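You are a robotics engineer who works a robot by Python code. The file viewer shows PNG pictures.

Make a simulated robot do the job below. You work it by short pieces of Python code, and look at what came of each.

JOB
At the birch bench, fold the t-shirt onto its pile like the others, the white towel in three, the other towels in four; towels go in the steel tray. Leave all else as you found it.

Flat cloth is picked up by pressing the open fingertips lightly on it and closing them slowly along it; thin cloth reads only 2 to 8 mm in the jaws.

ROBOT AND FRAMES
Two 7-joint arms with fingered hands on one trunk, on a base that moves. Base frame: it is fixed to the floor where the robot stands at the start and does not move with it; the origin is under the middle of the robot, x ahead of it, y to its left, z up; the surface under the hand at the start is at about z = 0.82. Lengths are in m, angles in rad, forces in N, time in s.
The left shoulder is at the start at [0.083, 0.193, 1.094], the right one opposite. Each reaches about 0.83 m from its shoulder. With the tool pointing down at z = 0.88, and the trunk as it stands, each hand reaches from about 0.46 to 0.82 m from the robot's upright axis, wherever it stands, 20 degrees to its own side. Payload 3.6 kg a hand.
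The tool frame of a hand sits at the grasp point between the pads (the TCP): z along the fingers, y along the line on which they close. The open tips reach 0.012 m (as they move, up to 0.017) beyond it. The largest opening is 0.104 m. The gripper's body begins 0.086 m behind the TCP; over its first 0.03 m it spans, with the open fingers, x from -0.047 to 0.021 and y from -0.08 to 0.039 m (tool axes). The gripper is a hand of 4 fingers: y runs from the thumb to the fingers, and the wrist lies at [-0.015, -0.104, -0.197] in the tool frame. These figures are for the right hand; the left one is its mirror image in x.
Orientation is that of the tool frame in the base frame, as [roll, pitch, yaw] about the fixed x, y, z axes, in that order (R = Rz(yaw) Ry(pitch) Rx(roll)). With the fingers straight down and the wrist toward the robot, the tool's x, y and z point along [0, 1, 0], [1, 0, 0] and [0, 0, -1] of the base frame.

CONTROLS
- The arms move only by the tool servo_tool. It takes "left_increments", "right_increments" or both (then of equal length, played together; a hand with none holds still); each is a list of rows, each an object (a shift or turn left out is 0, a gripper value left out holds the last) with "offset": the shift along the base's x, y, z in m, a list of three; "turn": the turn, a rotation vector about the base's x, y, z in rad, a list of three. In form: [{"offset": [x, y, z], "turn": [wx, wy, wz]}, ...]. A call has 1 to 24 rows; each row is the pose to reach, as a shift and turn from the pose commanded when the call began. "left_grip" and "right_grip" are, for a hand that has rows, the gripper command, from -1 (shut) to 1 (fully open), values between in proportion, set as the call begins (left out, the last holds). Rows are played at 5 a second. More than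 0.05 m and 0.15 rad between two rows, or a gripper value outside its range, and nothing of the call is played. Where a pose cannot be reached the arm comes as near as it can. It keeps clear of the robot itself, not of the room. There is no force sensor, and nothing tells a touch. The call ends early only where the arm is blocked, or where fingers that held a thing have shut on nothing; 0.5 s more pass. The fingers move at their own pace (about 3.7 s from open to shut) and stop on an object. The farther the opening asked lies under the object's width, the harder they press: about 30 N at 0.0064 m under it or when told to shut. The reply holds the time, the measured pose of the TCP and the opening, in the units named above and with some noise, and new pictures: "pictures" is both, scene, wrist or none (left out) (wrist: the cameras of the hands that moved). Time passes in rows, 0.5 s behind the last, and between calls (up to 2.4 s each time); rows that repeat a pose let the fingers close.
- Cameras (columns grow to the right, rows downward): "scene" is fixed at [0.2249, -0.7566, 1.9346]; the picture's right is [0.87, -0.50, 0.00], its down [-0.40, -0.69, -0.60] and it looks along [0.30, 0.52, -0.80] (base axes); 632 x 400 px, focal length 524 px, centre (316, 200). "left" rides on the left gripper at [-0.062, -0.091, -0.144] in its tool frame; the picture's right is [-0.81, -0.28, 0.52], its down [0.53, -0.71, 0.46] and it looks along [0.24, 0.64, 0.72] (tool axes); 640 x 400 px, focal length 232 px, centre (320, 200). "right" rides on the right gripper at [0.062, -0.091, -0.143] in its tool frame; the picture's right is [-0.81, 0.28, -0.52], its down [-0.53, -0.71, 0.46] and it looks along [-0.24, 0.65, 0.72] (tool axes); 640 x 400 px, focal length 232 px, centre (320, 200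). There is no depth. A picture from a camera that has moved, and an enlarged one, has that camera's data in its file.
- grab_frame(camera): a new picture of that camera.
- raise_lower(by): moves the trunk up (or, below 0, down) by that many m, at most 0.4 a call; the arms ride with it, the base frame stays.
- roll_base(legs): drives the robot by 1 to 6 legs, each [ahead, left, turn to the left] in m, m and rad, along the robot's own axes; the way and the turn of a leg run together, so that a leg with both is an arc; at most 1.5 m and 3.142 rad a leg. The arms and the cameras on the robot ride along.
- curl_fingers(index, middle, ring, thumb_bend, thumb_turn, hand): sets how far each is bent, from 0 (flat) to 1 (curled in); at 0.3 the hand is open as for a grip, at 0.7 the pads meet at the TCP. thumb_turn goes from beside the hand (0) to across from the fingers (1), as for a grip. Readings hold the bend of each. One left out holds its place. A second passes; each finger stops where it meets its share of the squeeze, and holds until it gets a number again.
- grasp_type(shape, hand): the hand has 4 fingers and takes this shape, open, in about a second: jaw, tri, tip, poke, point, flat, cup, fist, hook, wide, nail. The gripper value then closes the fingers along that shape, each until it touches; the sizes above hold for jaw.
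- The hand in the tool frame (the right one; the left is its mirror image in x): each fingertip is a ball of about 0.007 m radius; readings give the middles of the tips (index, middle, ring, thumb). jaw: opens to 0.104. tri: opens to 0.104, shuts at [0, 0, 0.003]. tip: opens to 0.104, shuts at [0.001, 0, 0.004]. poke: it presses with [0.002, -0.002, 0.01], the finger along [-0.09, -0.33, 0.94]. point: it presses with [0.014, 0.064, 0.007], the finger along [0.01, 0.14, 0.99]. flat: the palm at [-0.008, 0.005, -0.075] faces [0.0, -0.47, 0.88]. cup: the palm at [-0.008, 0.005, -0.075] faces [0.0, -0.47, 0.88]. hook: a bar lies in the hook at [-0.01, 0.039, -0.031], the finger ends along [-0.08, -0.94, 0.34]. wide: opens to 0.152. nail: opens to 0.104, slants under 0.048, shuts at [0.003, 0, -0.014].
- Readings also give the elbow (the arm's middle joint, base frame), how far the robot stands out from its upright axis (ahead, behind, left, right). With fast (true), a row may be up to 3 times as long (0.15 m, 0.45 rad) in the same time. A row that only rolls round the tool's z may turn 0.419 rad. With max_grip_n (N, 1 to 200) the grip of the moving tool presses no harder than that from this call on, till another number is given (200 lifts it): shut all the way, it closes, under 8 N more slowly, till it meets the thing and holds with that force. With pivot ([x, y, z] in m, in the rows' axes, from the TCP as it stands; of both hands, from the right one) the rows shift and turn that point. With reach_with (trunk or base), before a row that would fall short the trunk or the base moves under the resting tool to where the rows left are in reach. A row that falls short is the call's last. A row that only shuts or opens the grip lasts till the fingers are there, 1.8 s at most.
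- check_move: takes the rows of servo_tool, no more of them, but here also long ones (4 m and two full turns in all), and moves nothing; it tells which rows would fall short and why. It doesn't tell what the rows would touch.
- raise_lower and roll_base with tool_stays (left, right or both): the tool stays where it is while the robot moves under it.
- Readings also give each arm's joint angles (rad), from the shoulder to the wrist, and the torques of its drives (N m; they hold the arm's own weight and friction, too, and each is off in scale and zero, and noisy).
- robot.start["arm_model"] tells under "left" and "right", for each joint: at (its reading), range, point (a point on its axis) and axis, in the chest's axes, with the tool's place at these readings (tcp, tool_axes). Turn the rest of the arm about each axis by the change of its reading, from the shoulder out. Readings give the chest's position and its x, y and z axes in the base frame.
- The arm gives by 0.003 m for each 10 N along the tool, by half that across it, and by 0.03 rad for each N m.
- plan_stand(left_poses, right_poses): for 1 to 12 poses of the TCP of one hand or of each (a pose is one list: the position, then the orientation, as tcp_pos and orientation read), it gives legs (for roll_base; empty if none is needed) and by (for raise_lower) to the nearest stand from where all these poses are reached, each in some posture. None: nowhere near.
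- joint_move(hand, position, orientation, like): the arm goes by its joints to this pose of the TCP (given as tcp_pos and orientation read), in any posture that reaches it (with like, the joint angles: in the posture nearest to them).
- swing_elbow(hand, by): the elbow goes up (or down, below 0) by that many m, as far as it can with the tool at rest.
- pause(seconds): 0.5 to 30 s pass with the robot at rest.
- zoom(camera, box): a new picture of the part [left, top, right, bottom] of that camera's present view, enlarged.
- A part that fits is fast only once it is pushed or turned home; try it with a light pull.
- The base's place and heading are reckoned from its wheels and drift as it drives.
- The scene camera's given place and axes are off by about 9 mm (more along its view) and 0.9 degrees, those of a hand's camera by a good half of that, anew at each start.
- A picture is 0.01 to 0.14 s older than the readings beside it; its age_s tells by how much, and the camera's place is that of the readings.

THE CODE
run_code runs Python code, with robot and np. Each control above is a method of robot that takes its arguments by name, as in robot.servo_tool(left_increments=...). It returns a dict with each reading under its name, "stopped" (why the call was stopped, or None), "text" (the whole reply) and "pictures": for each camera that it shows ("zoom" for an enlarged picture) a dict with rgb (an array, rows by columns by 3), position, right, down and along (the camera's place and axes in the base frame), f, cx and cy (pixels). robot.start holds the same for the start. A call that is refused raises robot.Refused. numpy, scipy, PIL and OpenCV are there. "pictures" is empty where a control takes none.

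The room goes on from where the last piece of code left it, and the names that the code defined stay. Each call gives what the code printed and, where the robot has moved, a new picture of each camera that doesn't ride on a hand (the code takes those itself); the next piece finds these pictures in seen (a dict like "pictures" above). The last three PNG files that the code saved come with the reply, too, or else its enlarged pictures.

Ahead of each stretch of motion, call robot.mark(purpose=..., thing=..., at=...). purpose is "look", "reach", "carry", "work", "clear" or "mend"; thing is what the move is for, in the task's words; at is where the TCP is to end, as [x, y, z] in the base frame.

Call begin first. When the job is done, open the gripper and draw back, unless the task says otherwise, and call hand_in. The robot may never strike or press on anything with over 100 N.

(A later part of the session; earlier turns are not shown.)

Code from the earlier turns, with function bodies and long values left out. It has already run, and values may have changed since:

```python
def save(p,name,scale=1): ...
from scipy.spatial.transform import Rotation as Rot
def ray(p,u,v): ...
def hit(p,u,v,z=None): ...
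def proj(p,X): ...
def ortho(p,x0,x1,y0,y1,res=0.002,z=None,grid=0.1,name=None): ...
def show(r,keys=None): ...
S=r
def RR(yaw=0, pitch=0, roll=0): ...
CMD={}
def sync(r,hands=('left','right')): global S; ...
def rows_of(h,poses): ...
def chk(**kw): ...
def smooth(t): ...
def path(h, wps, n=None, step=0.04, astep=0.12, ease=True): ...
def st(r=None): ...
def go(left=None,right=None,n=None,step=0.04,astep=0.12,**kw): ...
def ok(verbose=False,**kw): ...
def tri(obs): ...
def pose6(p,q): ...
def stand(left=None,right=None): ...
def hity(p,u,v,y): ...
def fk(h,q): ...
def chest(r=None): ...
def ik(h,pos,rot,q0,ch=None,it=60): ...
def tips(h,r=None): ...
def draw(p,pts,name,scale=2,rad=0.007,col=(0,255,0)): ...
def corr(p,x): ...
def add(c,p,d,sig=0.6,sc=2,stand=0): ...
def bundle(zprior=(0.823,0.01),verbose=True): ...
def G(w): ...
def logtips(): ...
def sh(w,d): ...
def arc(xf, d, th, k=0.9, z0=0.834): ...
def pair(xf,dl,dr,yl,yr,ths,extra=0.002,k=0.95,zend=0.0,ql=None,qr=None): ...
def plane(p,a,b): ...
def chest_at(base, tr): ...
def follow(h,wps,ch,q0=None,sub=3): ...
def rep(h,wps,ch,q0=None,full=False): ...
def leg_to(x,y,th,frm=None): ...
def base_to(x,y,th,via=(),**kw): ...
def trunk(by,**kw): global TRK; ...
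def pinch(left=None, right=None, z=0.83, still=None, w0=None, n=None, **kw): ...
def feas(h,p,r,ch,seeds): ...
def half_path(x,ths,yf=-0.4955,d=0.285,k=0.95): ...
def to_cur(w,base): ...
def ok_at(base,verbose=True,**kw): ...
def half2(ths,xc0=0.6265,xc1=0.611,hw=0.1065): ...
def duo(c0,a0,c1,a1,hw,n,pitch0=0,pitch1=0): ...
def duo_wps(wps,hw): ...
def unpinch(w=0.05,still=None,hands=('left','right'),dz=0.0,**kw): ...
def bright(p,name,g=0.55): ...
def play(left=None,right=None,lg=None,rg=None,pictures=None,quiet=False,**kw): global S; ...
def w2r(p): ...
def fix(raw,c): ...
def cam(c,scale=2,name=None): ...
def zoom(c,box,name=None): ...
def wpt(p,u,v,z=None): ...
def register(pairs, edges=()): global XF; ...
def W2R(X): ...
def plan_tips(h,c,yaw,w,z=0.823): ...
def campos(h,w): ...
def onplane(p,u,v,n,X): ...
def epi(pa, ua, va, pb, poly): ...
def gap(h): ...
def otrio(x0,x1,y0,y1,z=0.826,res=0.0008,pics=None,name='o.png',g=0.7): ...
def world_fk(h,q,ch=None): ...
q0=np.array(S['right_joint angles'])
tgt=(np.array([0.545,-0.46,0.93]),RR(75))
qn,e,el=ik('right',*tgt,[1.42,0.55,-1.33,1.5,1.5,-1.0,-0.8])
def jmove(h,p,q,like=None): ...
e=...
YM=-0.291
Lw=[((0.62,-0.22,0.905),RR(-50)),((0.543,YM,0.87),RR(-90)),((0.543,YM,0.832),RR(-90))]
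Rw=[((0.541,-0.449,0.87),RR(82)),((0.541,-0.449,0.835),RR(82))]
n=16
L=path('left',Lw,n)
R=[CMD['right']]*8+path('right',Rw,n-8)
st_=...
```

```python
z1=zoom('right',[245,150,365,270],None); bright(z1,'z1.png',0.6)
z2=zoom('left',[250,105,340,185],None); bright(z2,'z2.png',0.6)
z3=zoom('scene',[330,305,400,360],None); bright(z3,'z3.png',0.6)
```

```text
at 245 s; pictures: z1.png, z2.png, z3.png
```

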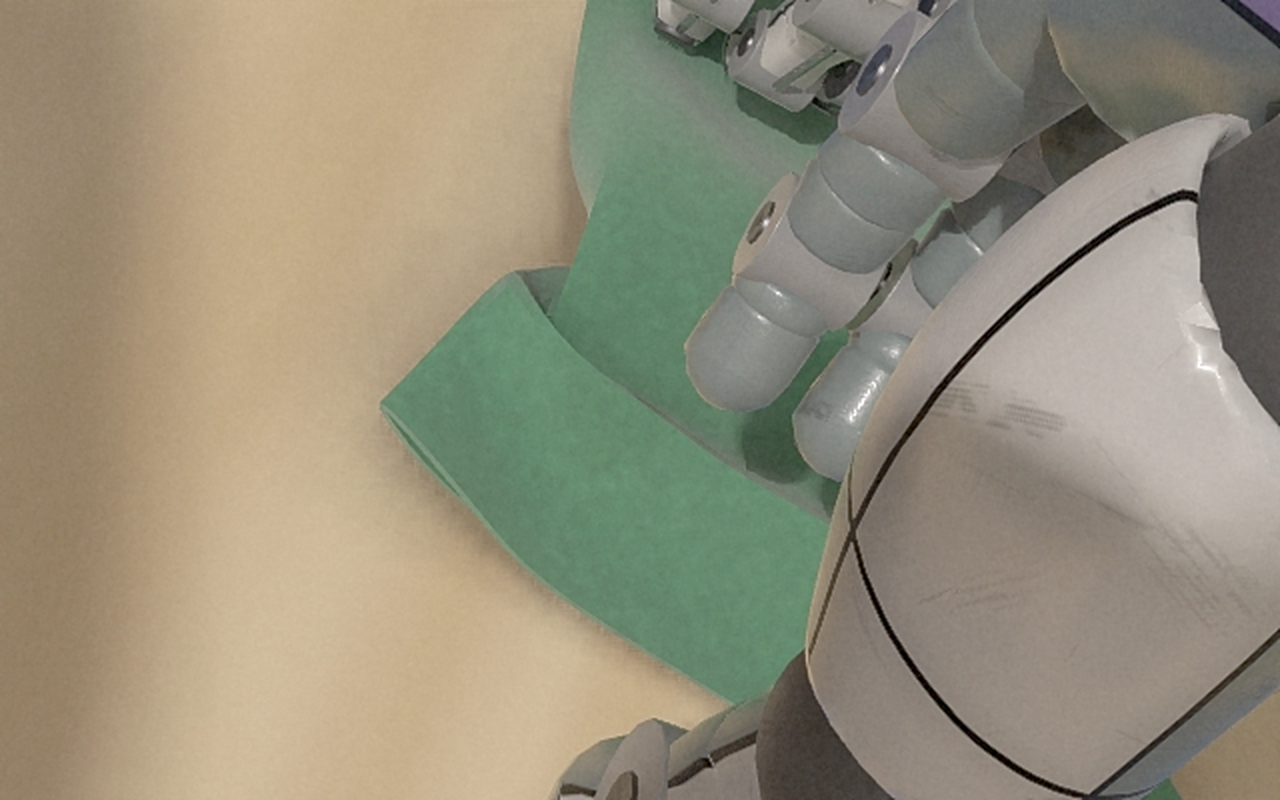

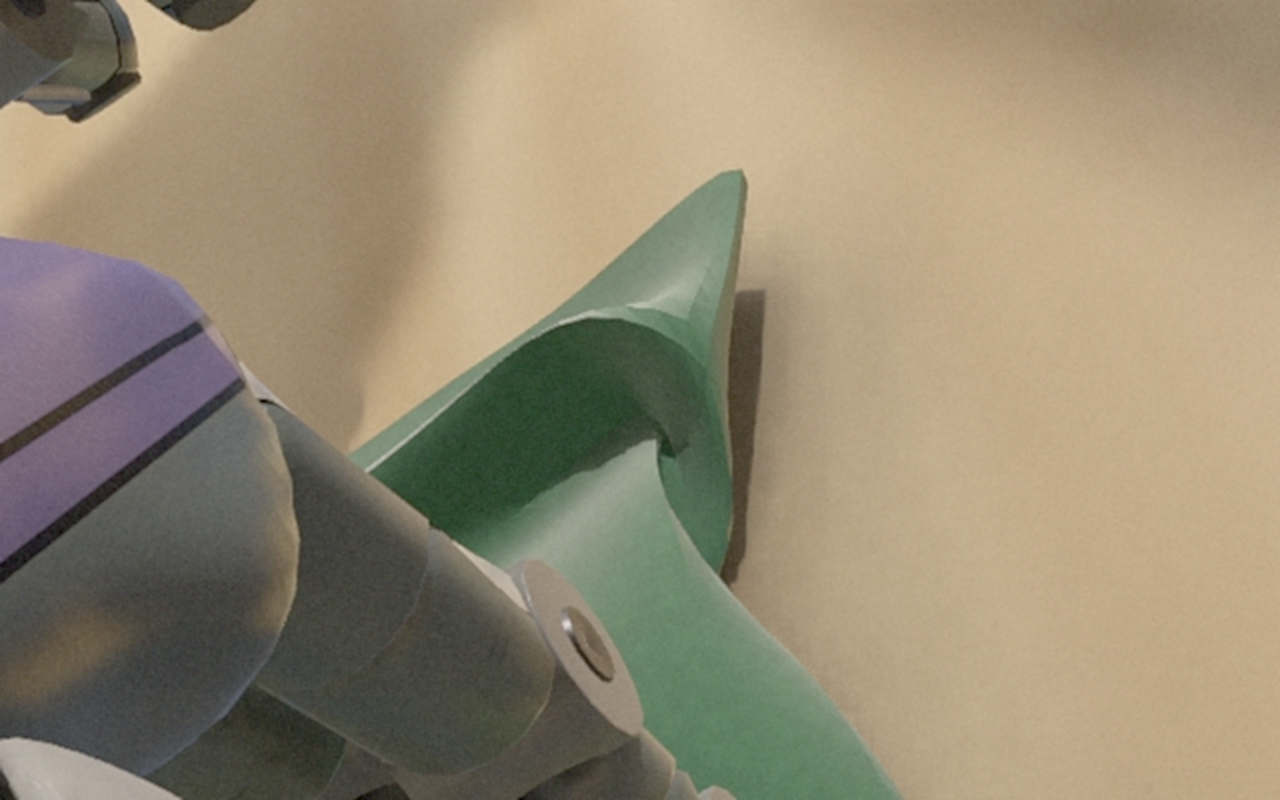

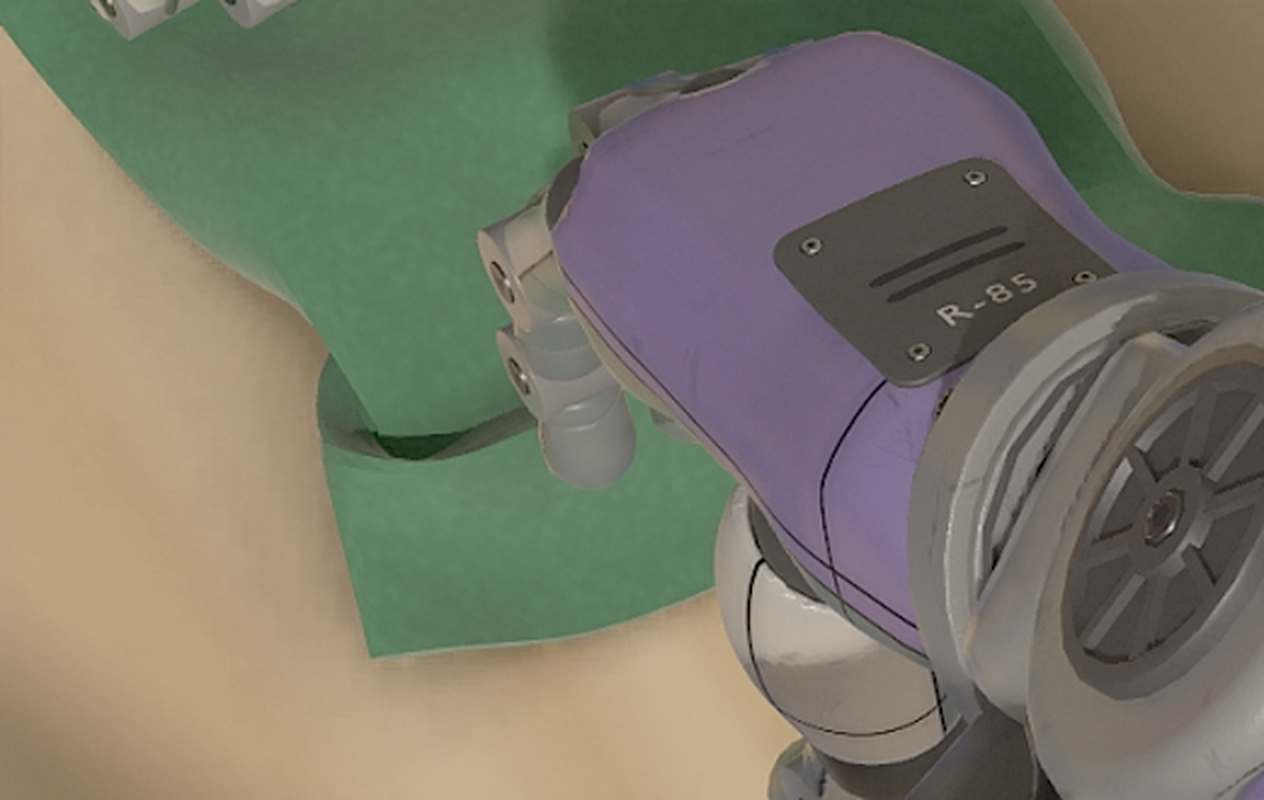

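```python
print(tri([(z1,381/2,405/2),(z2,740/2,172/2),(z3,371/2,657/2)]))
cuff=[(680,325),(640,308),(590,316),(520,348),(440,415),(370,470)]
for u,v in[(515,270),(548,315),(580,350),(640,400),(700,440)]: print('cuff',epi(z1,u,v,z2,cuff))
for u,v in[(460,495),(520,560),(620,632),(730,700)]: print('end',np.round(hit(z1,u/2,v/2,0.824),3))
for u,v in[(470,650),(590,630),(712,587)]: print('end',np.round(hit(z3,u/2,v/2,0.824),3))
```

```text
(array([ 0.5094, -0.4312,  0.8318]), [array([ 0.6, -3.5]), array([1.2, 0.9]), array([2.9, 2.5])])
cuff (array([ 0.5207, -0.4041,  0.8385]), 3.5)
cuff (array([ 0.5272, -0.4109,  0.8409]), 1.6)
cuff (array([ 0.5338, -0.414 ,  0.8407]), 2.4)
cuff (array([ 0.5459, -0.4169,  0.8397]), 2.0)
cuff (array([ 0.5577, -0.4184,  0.839 ]), 2.0)
end [ 0.527 -0.436  0.824]
end [ 0.539 -0.443  0.824]
end [ 0.558 -0.447  0.824]
end [ 0.579 -0.451  0.824]
end [ 0.525 -0.435  0.824]
end [ 0.542 -0.442  0.824]
end [ 0.561 -0.446  0.824]
at 245 s; pictures: none, as the robot has not moved
```

```python
q=RR(80)
R=path('right',[((0.520,-0.4585,0.85),q)],2)+[(np.array([0.520+0.15*d,-0.4585-d,z]),q) for d,z in[(0,0.836),(0,0.831),(0.003,0.831),(0.011,0.831),(0.019,0.831),(0.027,0.831),(0.031,0.832),(0.032,0.855)]]
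R+=[(np.array([0.545,-0.485,0.885]),RR(83)),(np.array([0.585,-0.47,0.90]),RR(86)),(np.array([0.625,-0.445,0.90]),RR(90))]
if ok(True,right=R):
    r=play(right=R)
    pl=cam('left'); pr=cam('right')
    zs=zoom('scene',[270,190,440,360],None); bright(zs,'z1.png',0.6)
```

```text
left [0.5436, -0.2909, 0.8334] err mm [0.6 0.1 1.4] ang 0.003 w 0.045 elbow [0.375, 0.034, 1.073]
right [0.6254, -0.445, 0.901] err mm [0.4 0.  1. ] ang 0.008 w 0.0435 elbow [0.373, -0.657, 1.113]
t 248.2 base [0.0796, -0.2994, -0.01] chest [0.1152, -0.2971, 1.2295]
at 248 s; pictures: scene, left.png, right.png, z1.png
```

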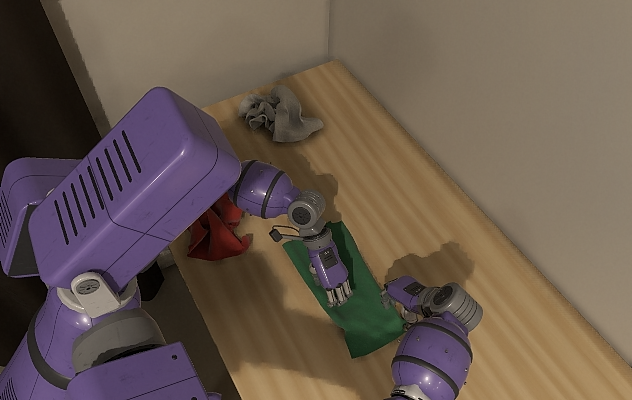

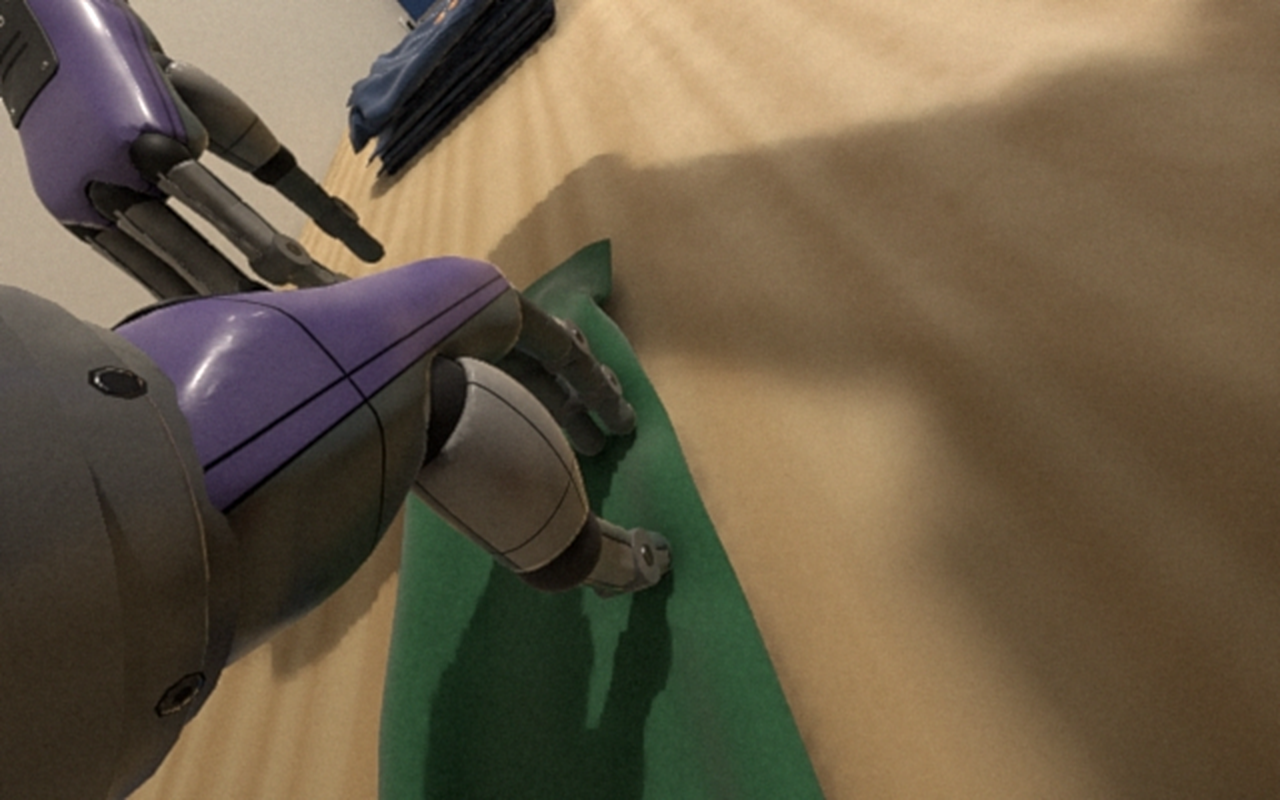

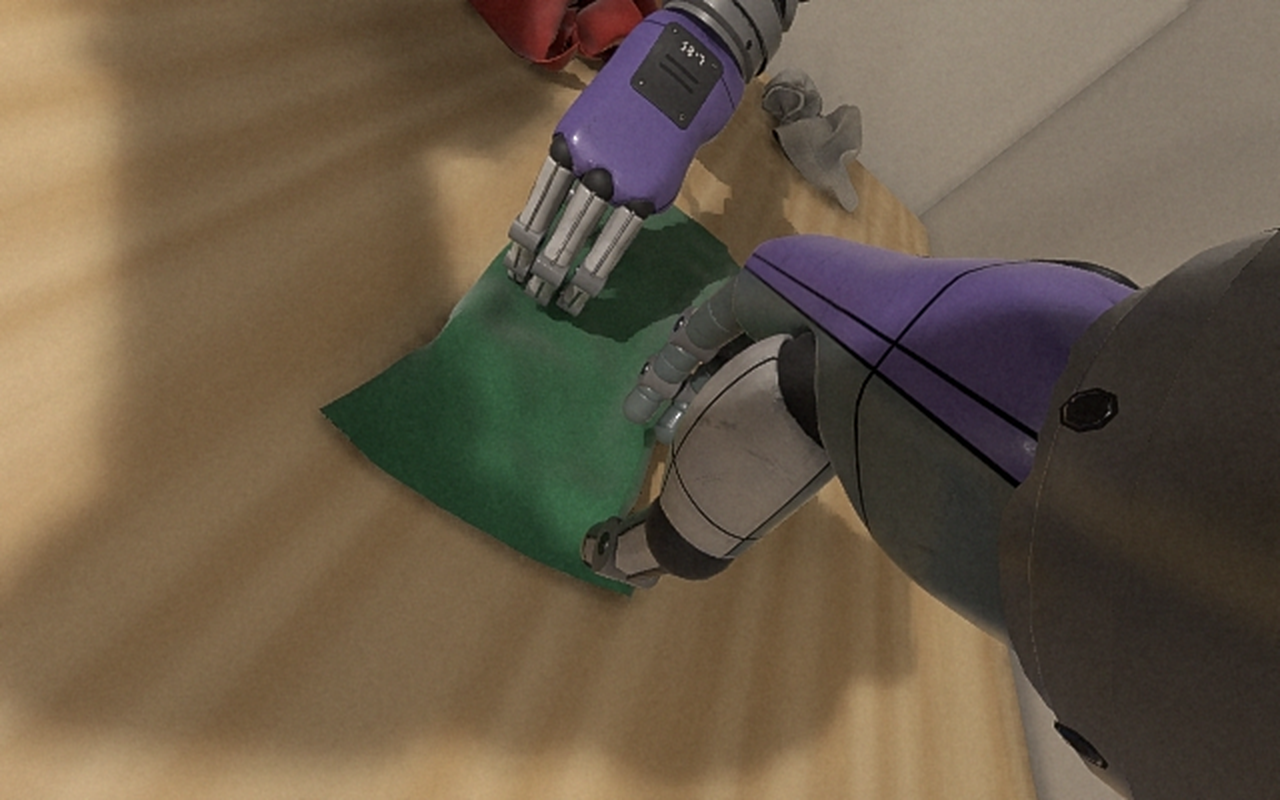

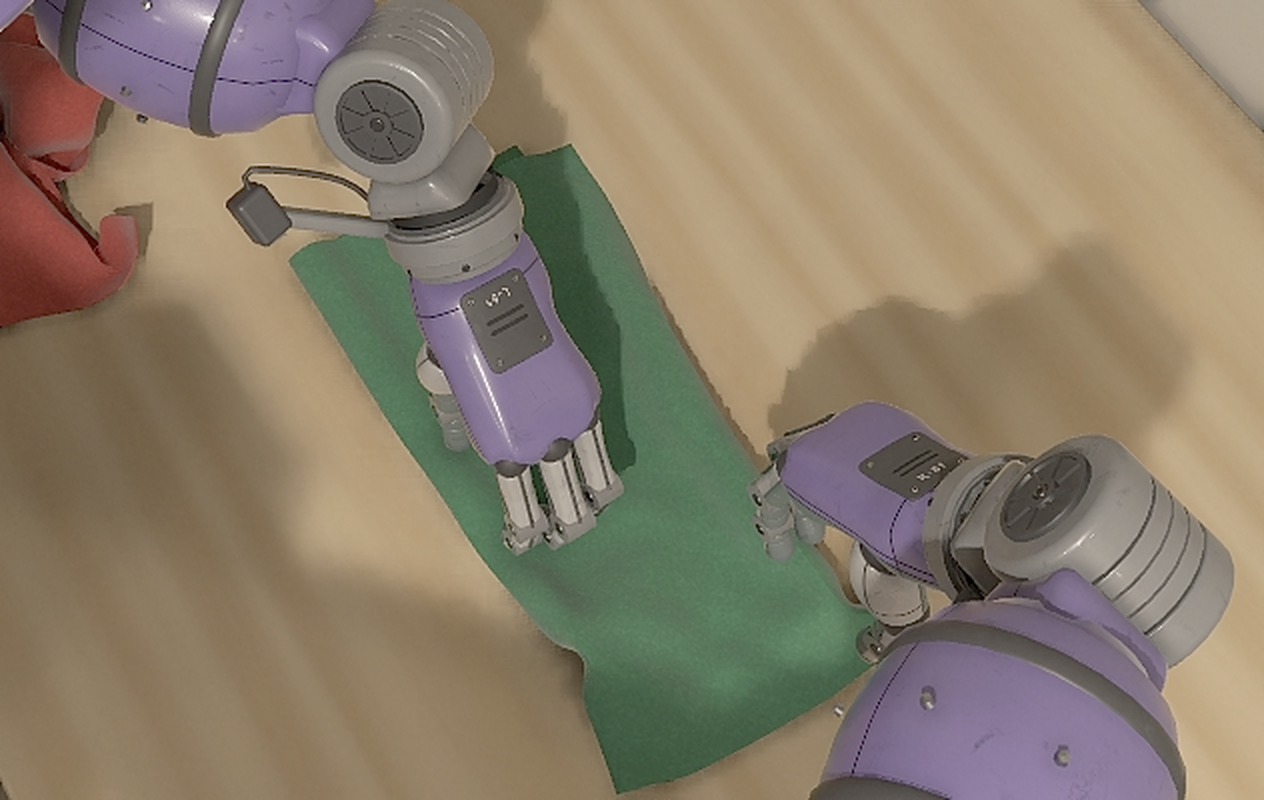

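```python
otrio(0.42,0.75,-0.55,-0.05,pics=[pr,zs])
Rw=[((0.648,-0.37,0.89),RR(90)),((0.648,-0.292,0.865),RR(90)),((0.646,-0.292,0.830),RR(90))]
R=path('right',Rw,7)
print(ok(True,right=R)); print(rep('right',Rw,chest(),full=True))
up=lambda x,q:[(np.array([x,-0.292,z]),q) for z in np.linspace(0.86,1.12,7)]
print(ok(True,left=[CMD['left']]*7+up(0.543,RR(-90)),right=R+up(0.646,RR(90))))
```

```text
True
    [ 0.65 -0.37  0.89] 0.000 [ 1.54  0.43 -1.18  1.05  1.72 -1.23 -1.14] [ 0.4  -0.6   1.11]
    [ 0.65 -0.29  0.86] 0.000 [ 1.53  0.24 -1.23  0.93  1.66 -1.15 -1.1 ] [ 0.42 -0.54  1.1 ]
    [ 0.65 -0.29  0.83] 0.000 [ 1.49  0.2  -1.23  0.84  1.66 -1.11 -1.18] [ 0.41 -0.53  1.09]
ok ok ok
True
at 248 s; pictures: scene, o.png
```

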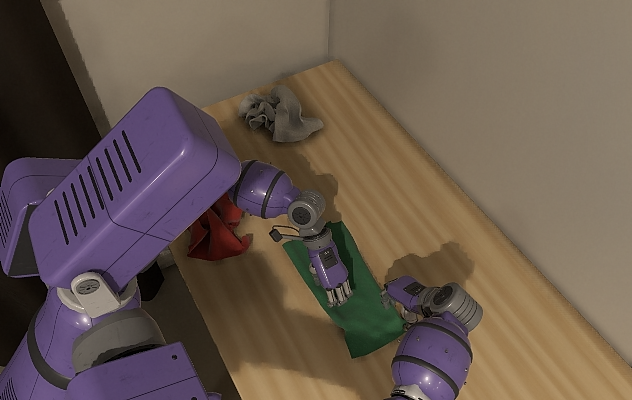

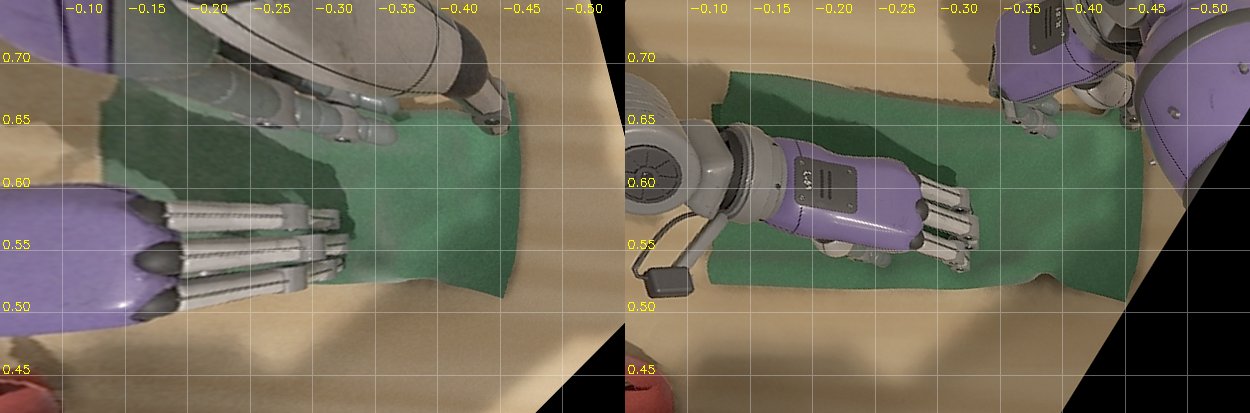

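```python
robot.mark(purpose='reach',thing='green towel',at=[0.646,-0.292,0.83])
L=[CMD['left']]*6+[(np.array([0.543,YM,0.830]),RR(-90))]
r=play(left=L,right=R)
if not r.get('bad'):
    r=pinch(left=True,right=True,z=0.830,max_grip_n=15)
    print(gap('left'),gap('right'))
    robot.mark(purpose='work',thing='green towel',at=[0.595,-0.292,1.12])
    r=go(left=[((0.542,-0.2915,0.91),None)],right=[((0.647,-0.2915,0.91),None)],n=4)
    print(gap('left'),gap('right'))
    pl=cam('left'); pr=cam('right')
    zs=zoom('scene',[270,190,440,360],None); bright(zs,'z1.png',0.6)
```

```text
left [0.5434, -0.2908, 0.8332] err mm [0.4 0.2 3.2] ang 0.004 w 0.045 elbow [0.375, 0.033, 1.073]
right [0.646, -0.291, 0.8339] err mm [0.  1.  3.9] ang 0.004 w 0.0437 elbow [0.411, -0.53, 1.085]
t 250.2 base [0.0795, -0.2995, -0.01] chest [0.1142, -0.2973, 1.2296]
left [0.5433, -0.2913, 0.8335] err mm [ 0.3 -0.3  3.5] ang 0.005 w 0.0 elbow [0.375, 0.033, 1.073]
right [0.646, -0.2903, 0.834] err mm [0.  1.7 4. ] ang 0.007 w 0.0 elbow [0.411, -0.53, 1.085]
t 254.7 base [0.0796, -0.2994, -0.01] chest [0.1144, -0.2973, 1.2294]
[0.0174 0.0177 0.0165 0.0161] [0.017  0.0201 0.0144 0.0151]
left [0.5427, -0.2909, 0.9109] err mm [0.7 0.6 0.9] ang 0.004 w 0.0 elbow [0.386, 0.047, 1.1081]
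right [0.6465, -0.2914, 0.9104] err mm [-0.5  0.1  0.4] ang 0.008 w 0.0 elbow [0.42, -0.555, 1.118]
t 256.0 base [0.0795, -0.2994, -0.01] chest [0.1154, -0.2972, 1.2293]
[0.0174 0.0177 0.0165 0.0161] [0.017  0.0201 0.0144 0.0151]
at 256 s; pictures: scene, left.png, right.png, z1.png
```

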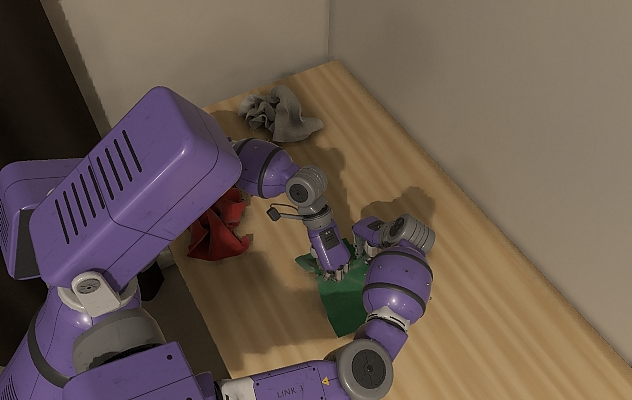

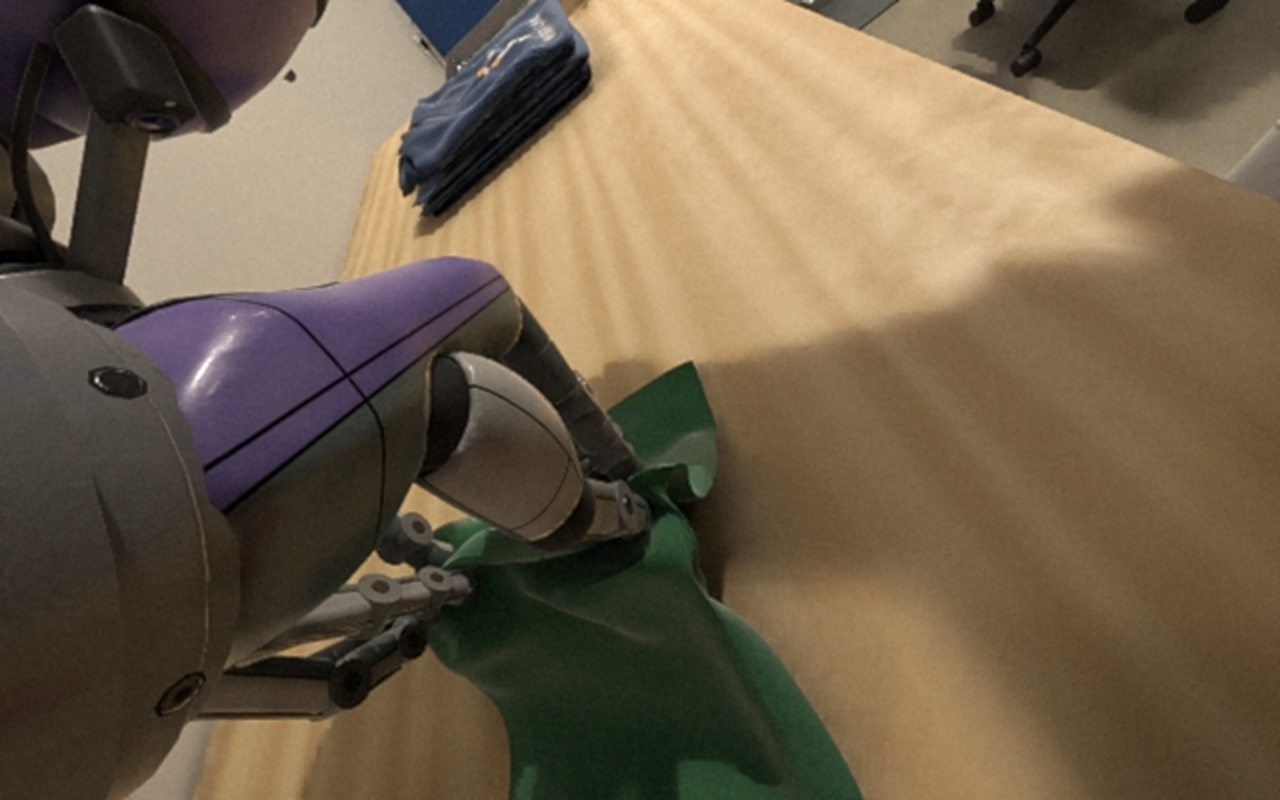

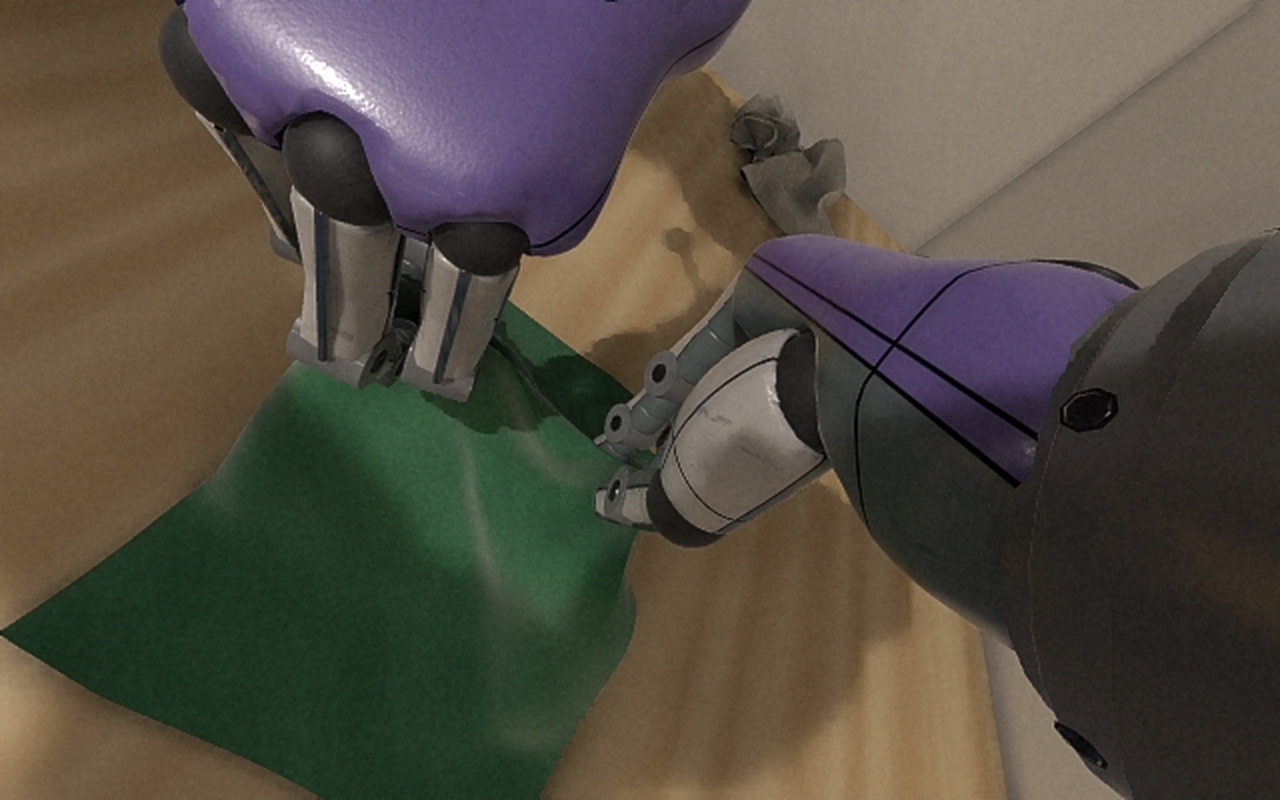

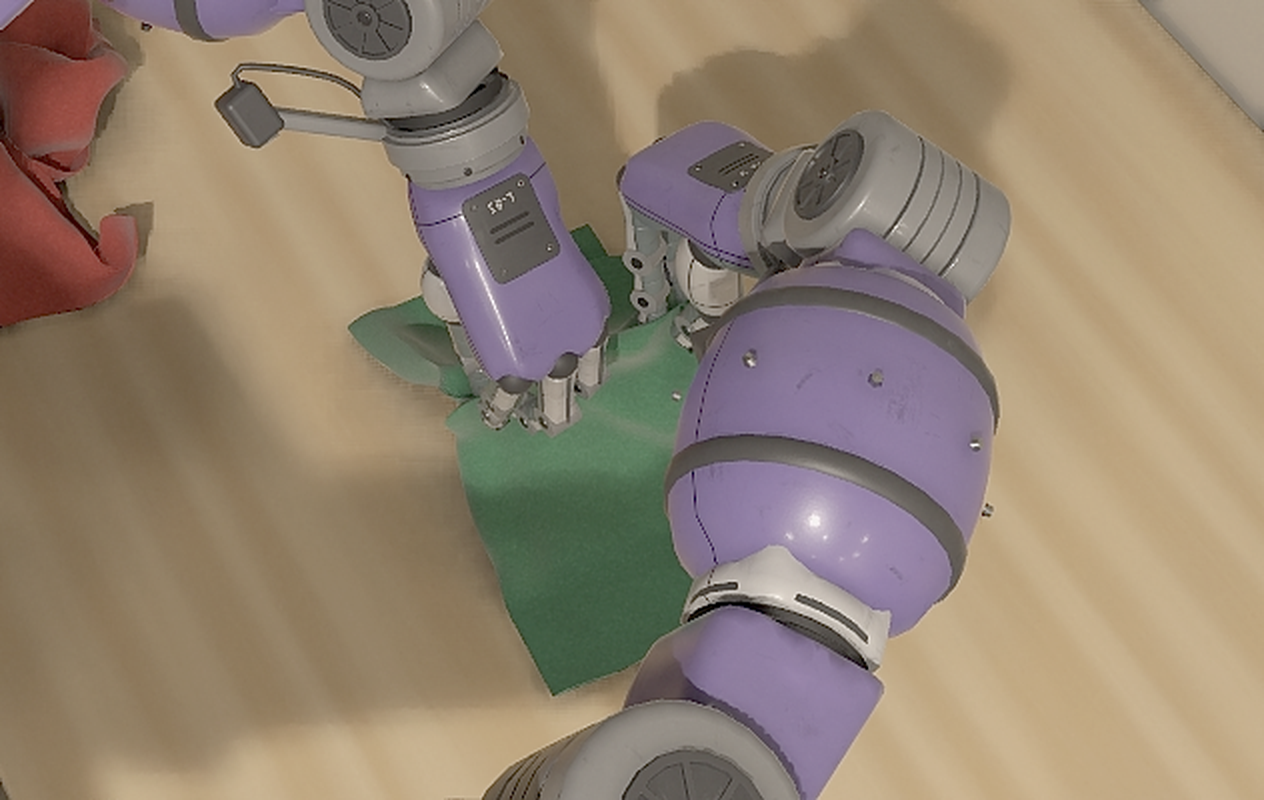

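```python
r=go(left=[((0.541,-0.2915,1.02),None),((0.50,-0.2915,1.12),None)],right=[((0.647,-0.2915,1.02),None),((0.606,-0.2915,1.12),None)],n=7)
print(gap('left'),gap('right'))
pl=cam('left'); pr=cam('right')
zs=zoom('scene',[250,150,440,360],None); bright(zs,'z1.png',0.6)
```

```text
left [0.5007, -0.2912, 1.1201] err mm [0.7 0.3 0.1] ang 0.004 w 0.0 elbow [0.404, 0.056, 1.206]
right [0.605, -0.2909, 1.1199] err mm [-1.   0.6 -0.1] ang 0.008 w 0.0 elbow [0.429, -0.5861, 1.214]
t 258.0 base [0.0795, -0.2994, -0.01] chest [0.1148, -0.2972, 1.2304]
[0.0174 0.0177 0.0165 0.0161] [0.0166 0.0201 0.0137 0.0151]
at 260 s; pictures: scene, left.png, right.png, z1.png
```

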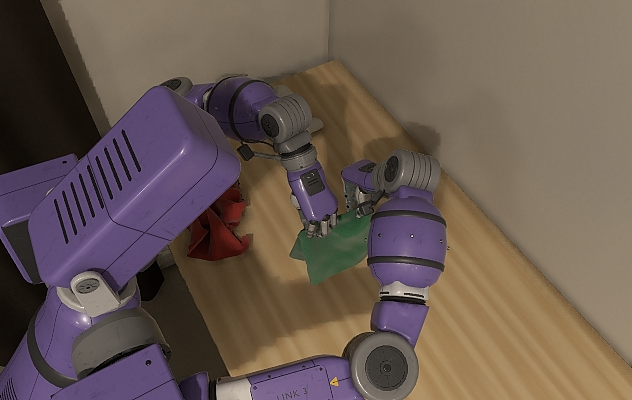

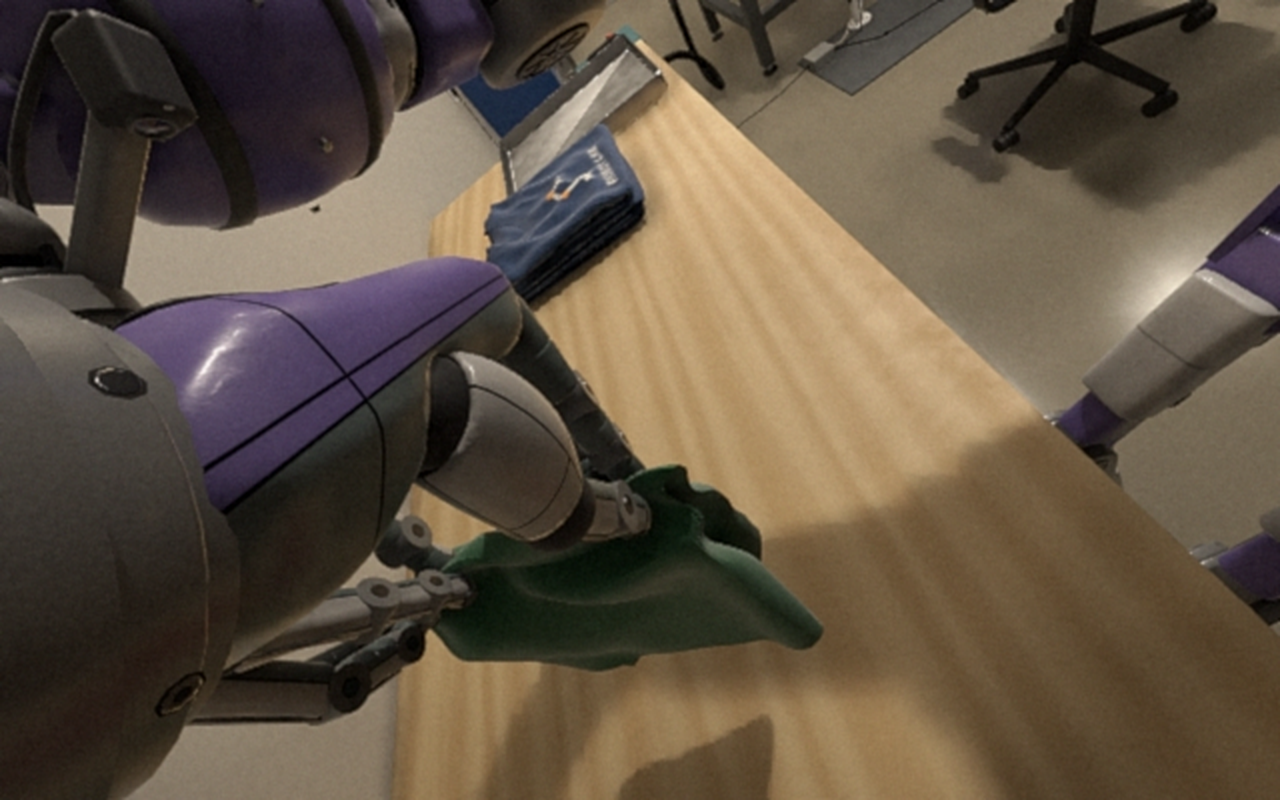

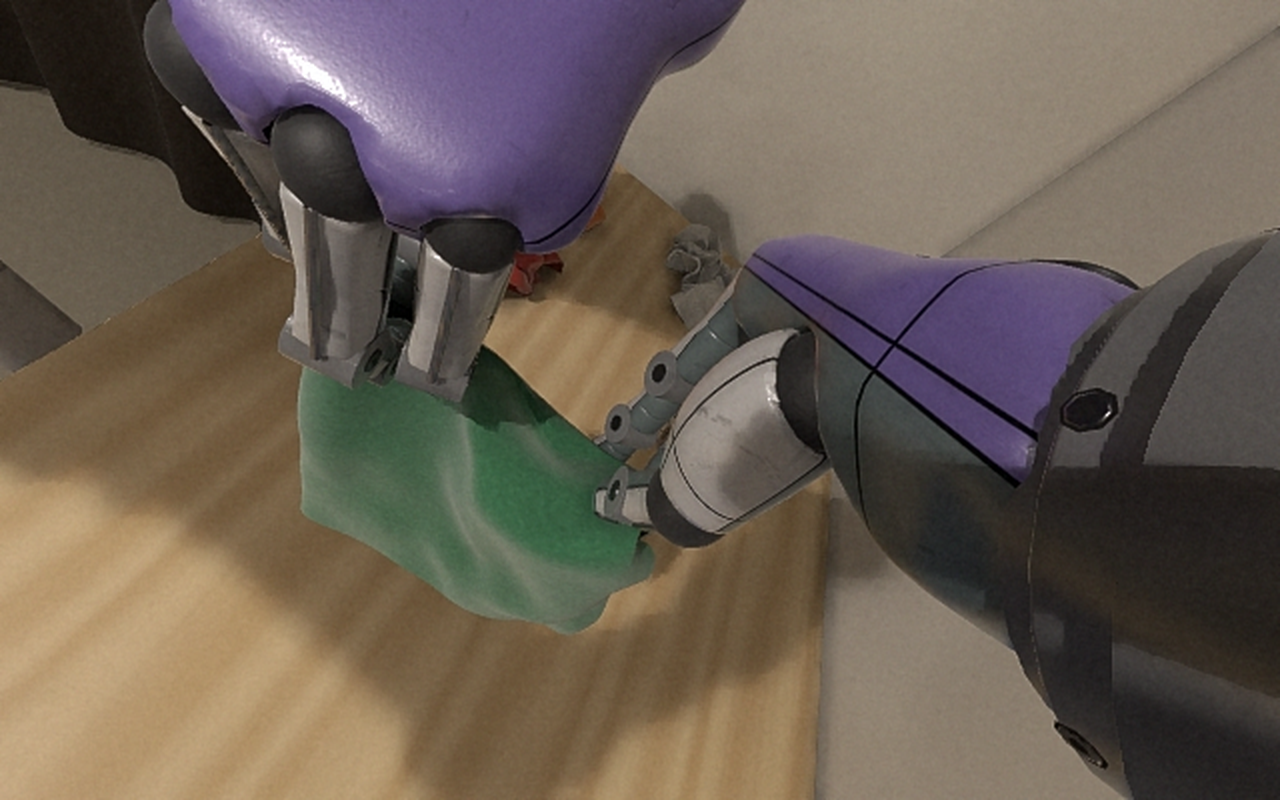

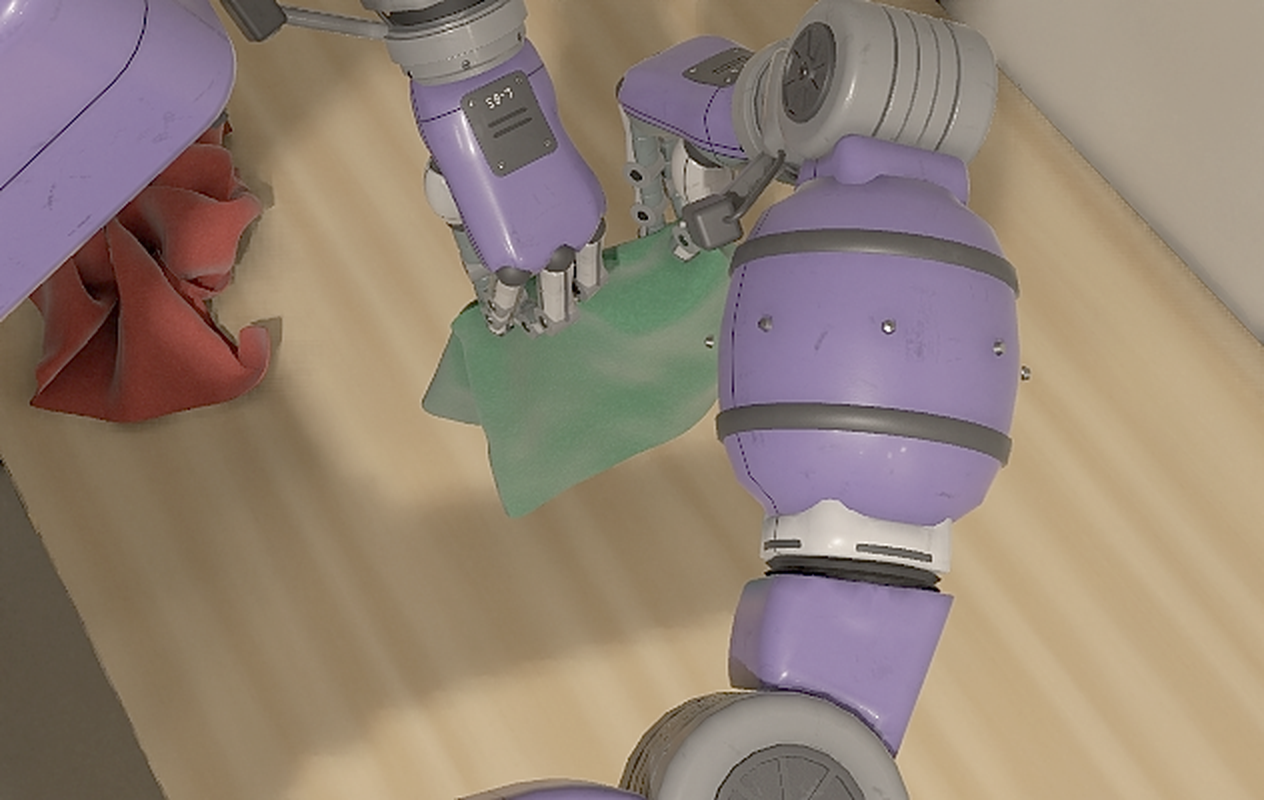

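```python
print([ (k,v) for k,v in S.items() if 'stand' in k or 'ahead' in k])
z1=zoom('left',[230,0,350,110],None); bright(z1,'z1.png',0.7)
for u,v in[(1000,148),(965,96),(1155,115),(1200,22),(1068,30)]: print(np.round(hit(pl,u/2,v/2,0.0),2))
print(np.round(hit(pl,1060/2,428/2,0.0),2),np.round(hit(pl,1110/2,470/2,0.0),2),np.round(hit(pl,1200/2,555/2,0.05),2))
```

```text
[('stands out', [0.59, 0.26, 0.43, 0.36])]
[-0.54 -1.35  0.  ]
[-0.64 -1.65  0.  ]
[-0.78 -1.14  0.  ]
[-1.08 -1.33  0.  ]
[-0.96 -1.62  0.  ]
[-0.04 -0.55  0.  ] [-0.04 -0.43  0.  ] [-0.02 -0.25  0.05]
at 260 s; pictures: z1.png
```

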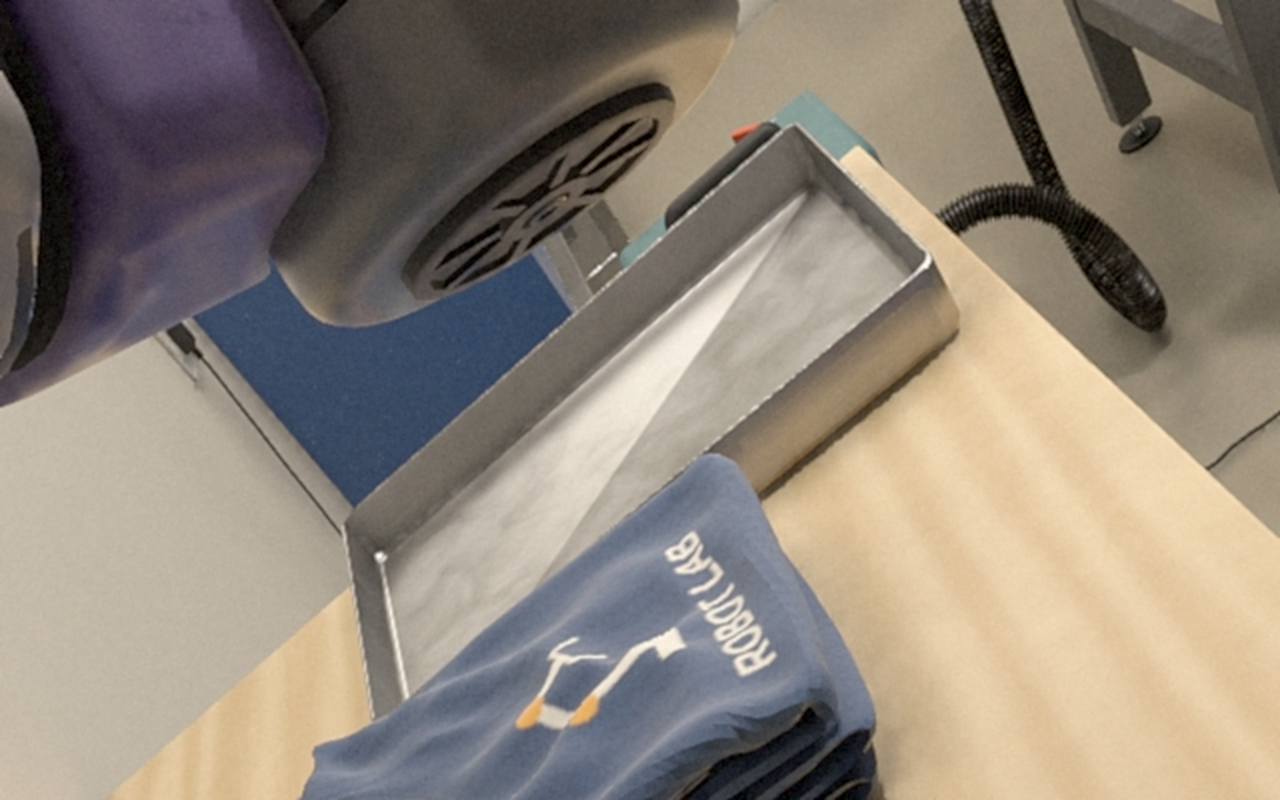

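```python
print('base corner',np.round(hit(z1,958/2,328/2,0.821),3),np.round(hit(z1,762/2,495/2,0.821),3))
print('floor',np.round(hit(z1,808/2,190/2,0.824),3),np.round(hit(z1,380/2,557/2,0.824),3))
for z in(0.87,0.88,0.89,0.90):
    print(z,[np.round(hit(z1,u/2,v/2,z),3)[:2] for u,v in[(930,258),(795,125),(345,525),(712,450)]])
print('bench',np.round(hit(z1,858/2,148/2),3),np.round(hit(z1,1275/2,535/2),3),np.round(hit(pl,1050/2,415/2),3))
print('hose',np.round(hit(z1,1150/2,330/2,0),3))
```

```text
base corner [ 0.277 -1.254  0.821] [ 0.418 -1.251  0.821]
floor [ 0.276 -1.574  0.824] [ 0.67  -1.593  0.824]
0.87 [array([ 0.278, -1.227]), array([ 0.269, -1.536]), array([ 0.666, -1.543]), array([ 0.428, -1.221])]
0.88 [array([ 0.282, -1.2  ]), array([ 0.273, -1.502]), array([ 0.66 , -1.509]), array([ 0.428, -1.195])]
0.89 [array([ 0.286, -1.174]), array([ 0.277, -1.467]), array([ 0.654, -1.474]), array([ 0.429, -1.168])]
0.9 [array([ 0.29 , -1.148]), array([ 0.282, -1.433]), array([ 0.649, -1.44 ]), array([ 0.429, -1.142])]
bench [ 0.234 -1.58   0.821] [ 0.254 -0.889  0.821] [ 0.268 -0.332  0.821]
hose [-0.192 -2.799  0.   ]
at 260 s; pictures: none, as the robot has not moved
```

```python
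robot.mark(purpose='carry',thing='green towel',at=[0.38,-1.43,0.85])
r=base_to(-0.095,-1.35,-0.027)
print(gap('left'),gap('right'))
pl=cam('left'); pr=cam('right')
```

```text
left [0.3106, -1.3548, 1.1206] err mm [0. 0. 0.] ang 0.000 w 0.0 elbow [0.228, -1.004, 1.207]
right [0.415, -1.359, 1.1202] err mm [0. 0. 0.] ang 0.000 w 0.0 elbow [0.227, -1.646, 1.214]
t 269.6 base [-0.1111, -1.3423, -0.057] chest [-0.0749, -1.3446, 1.2304]
took 11.600000000000023
[0.0171 0.0177 0.0163 0.0159] [0.0166 0.0201 0.0137 0.0151]
at 271 s; pictures: scene, left.png, right.png
```

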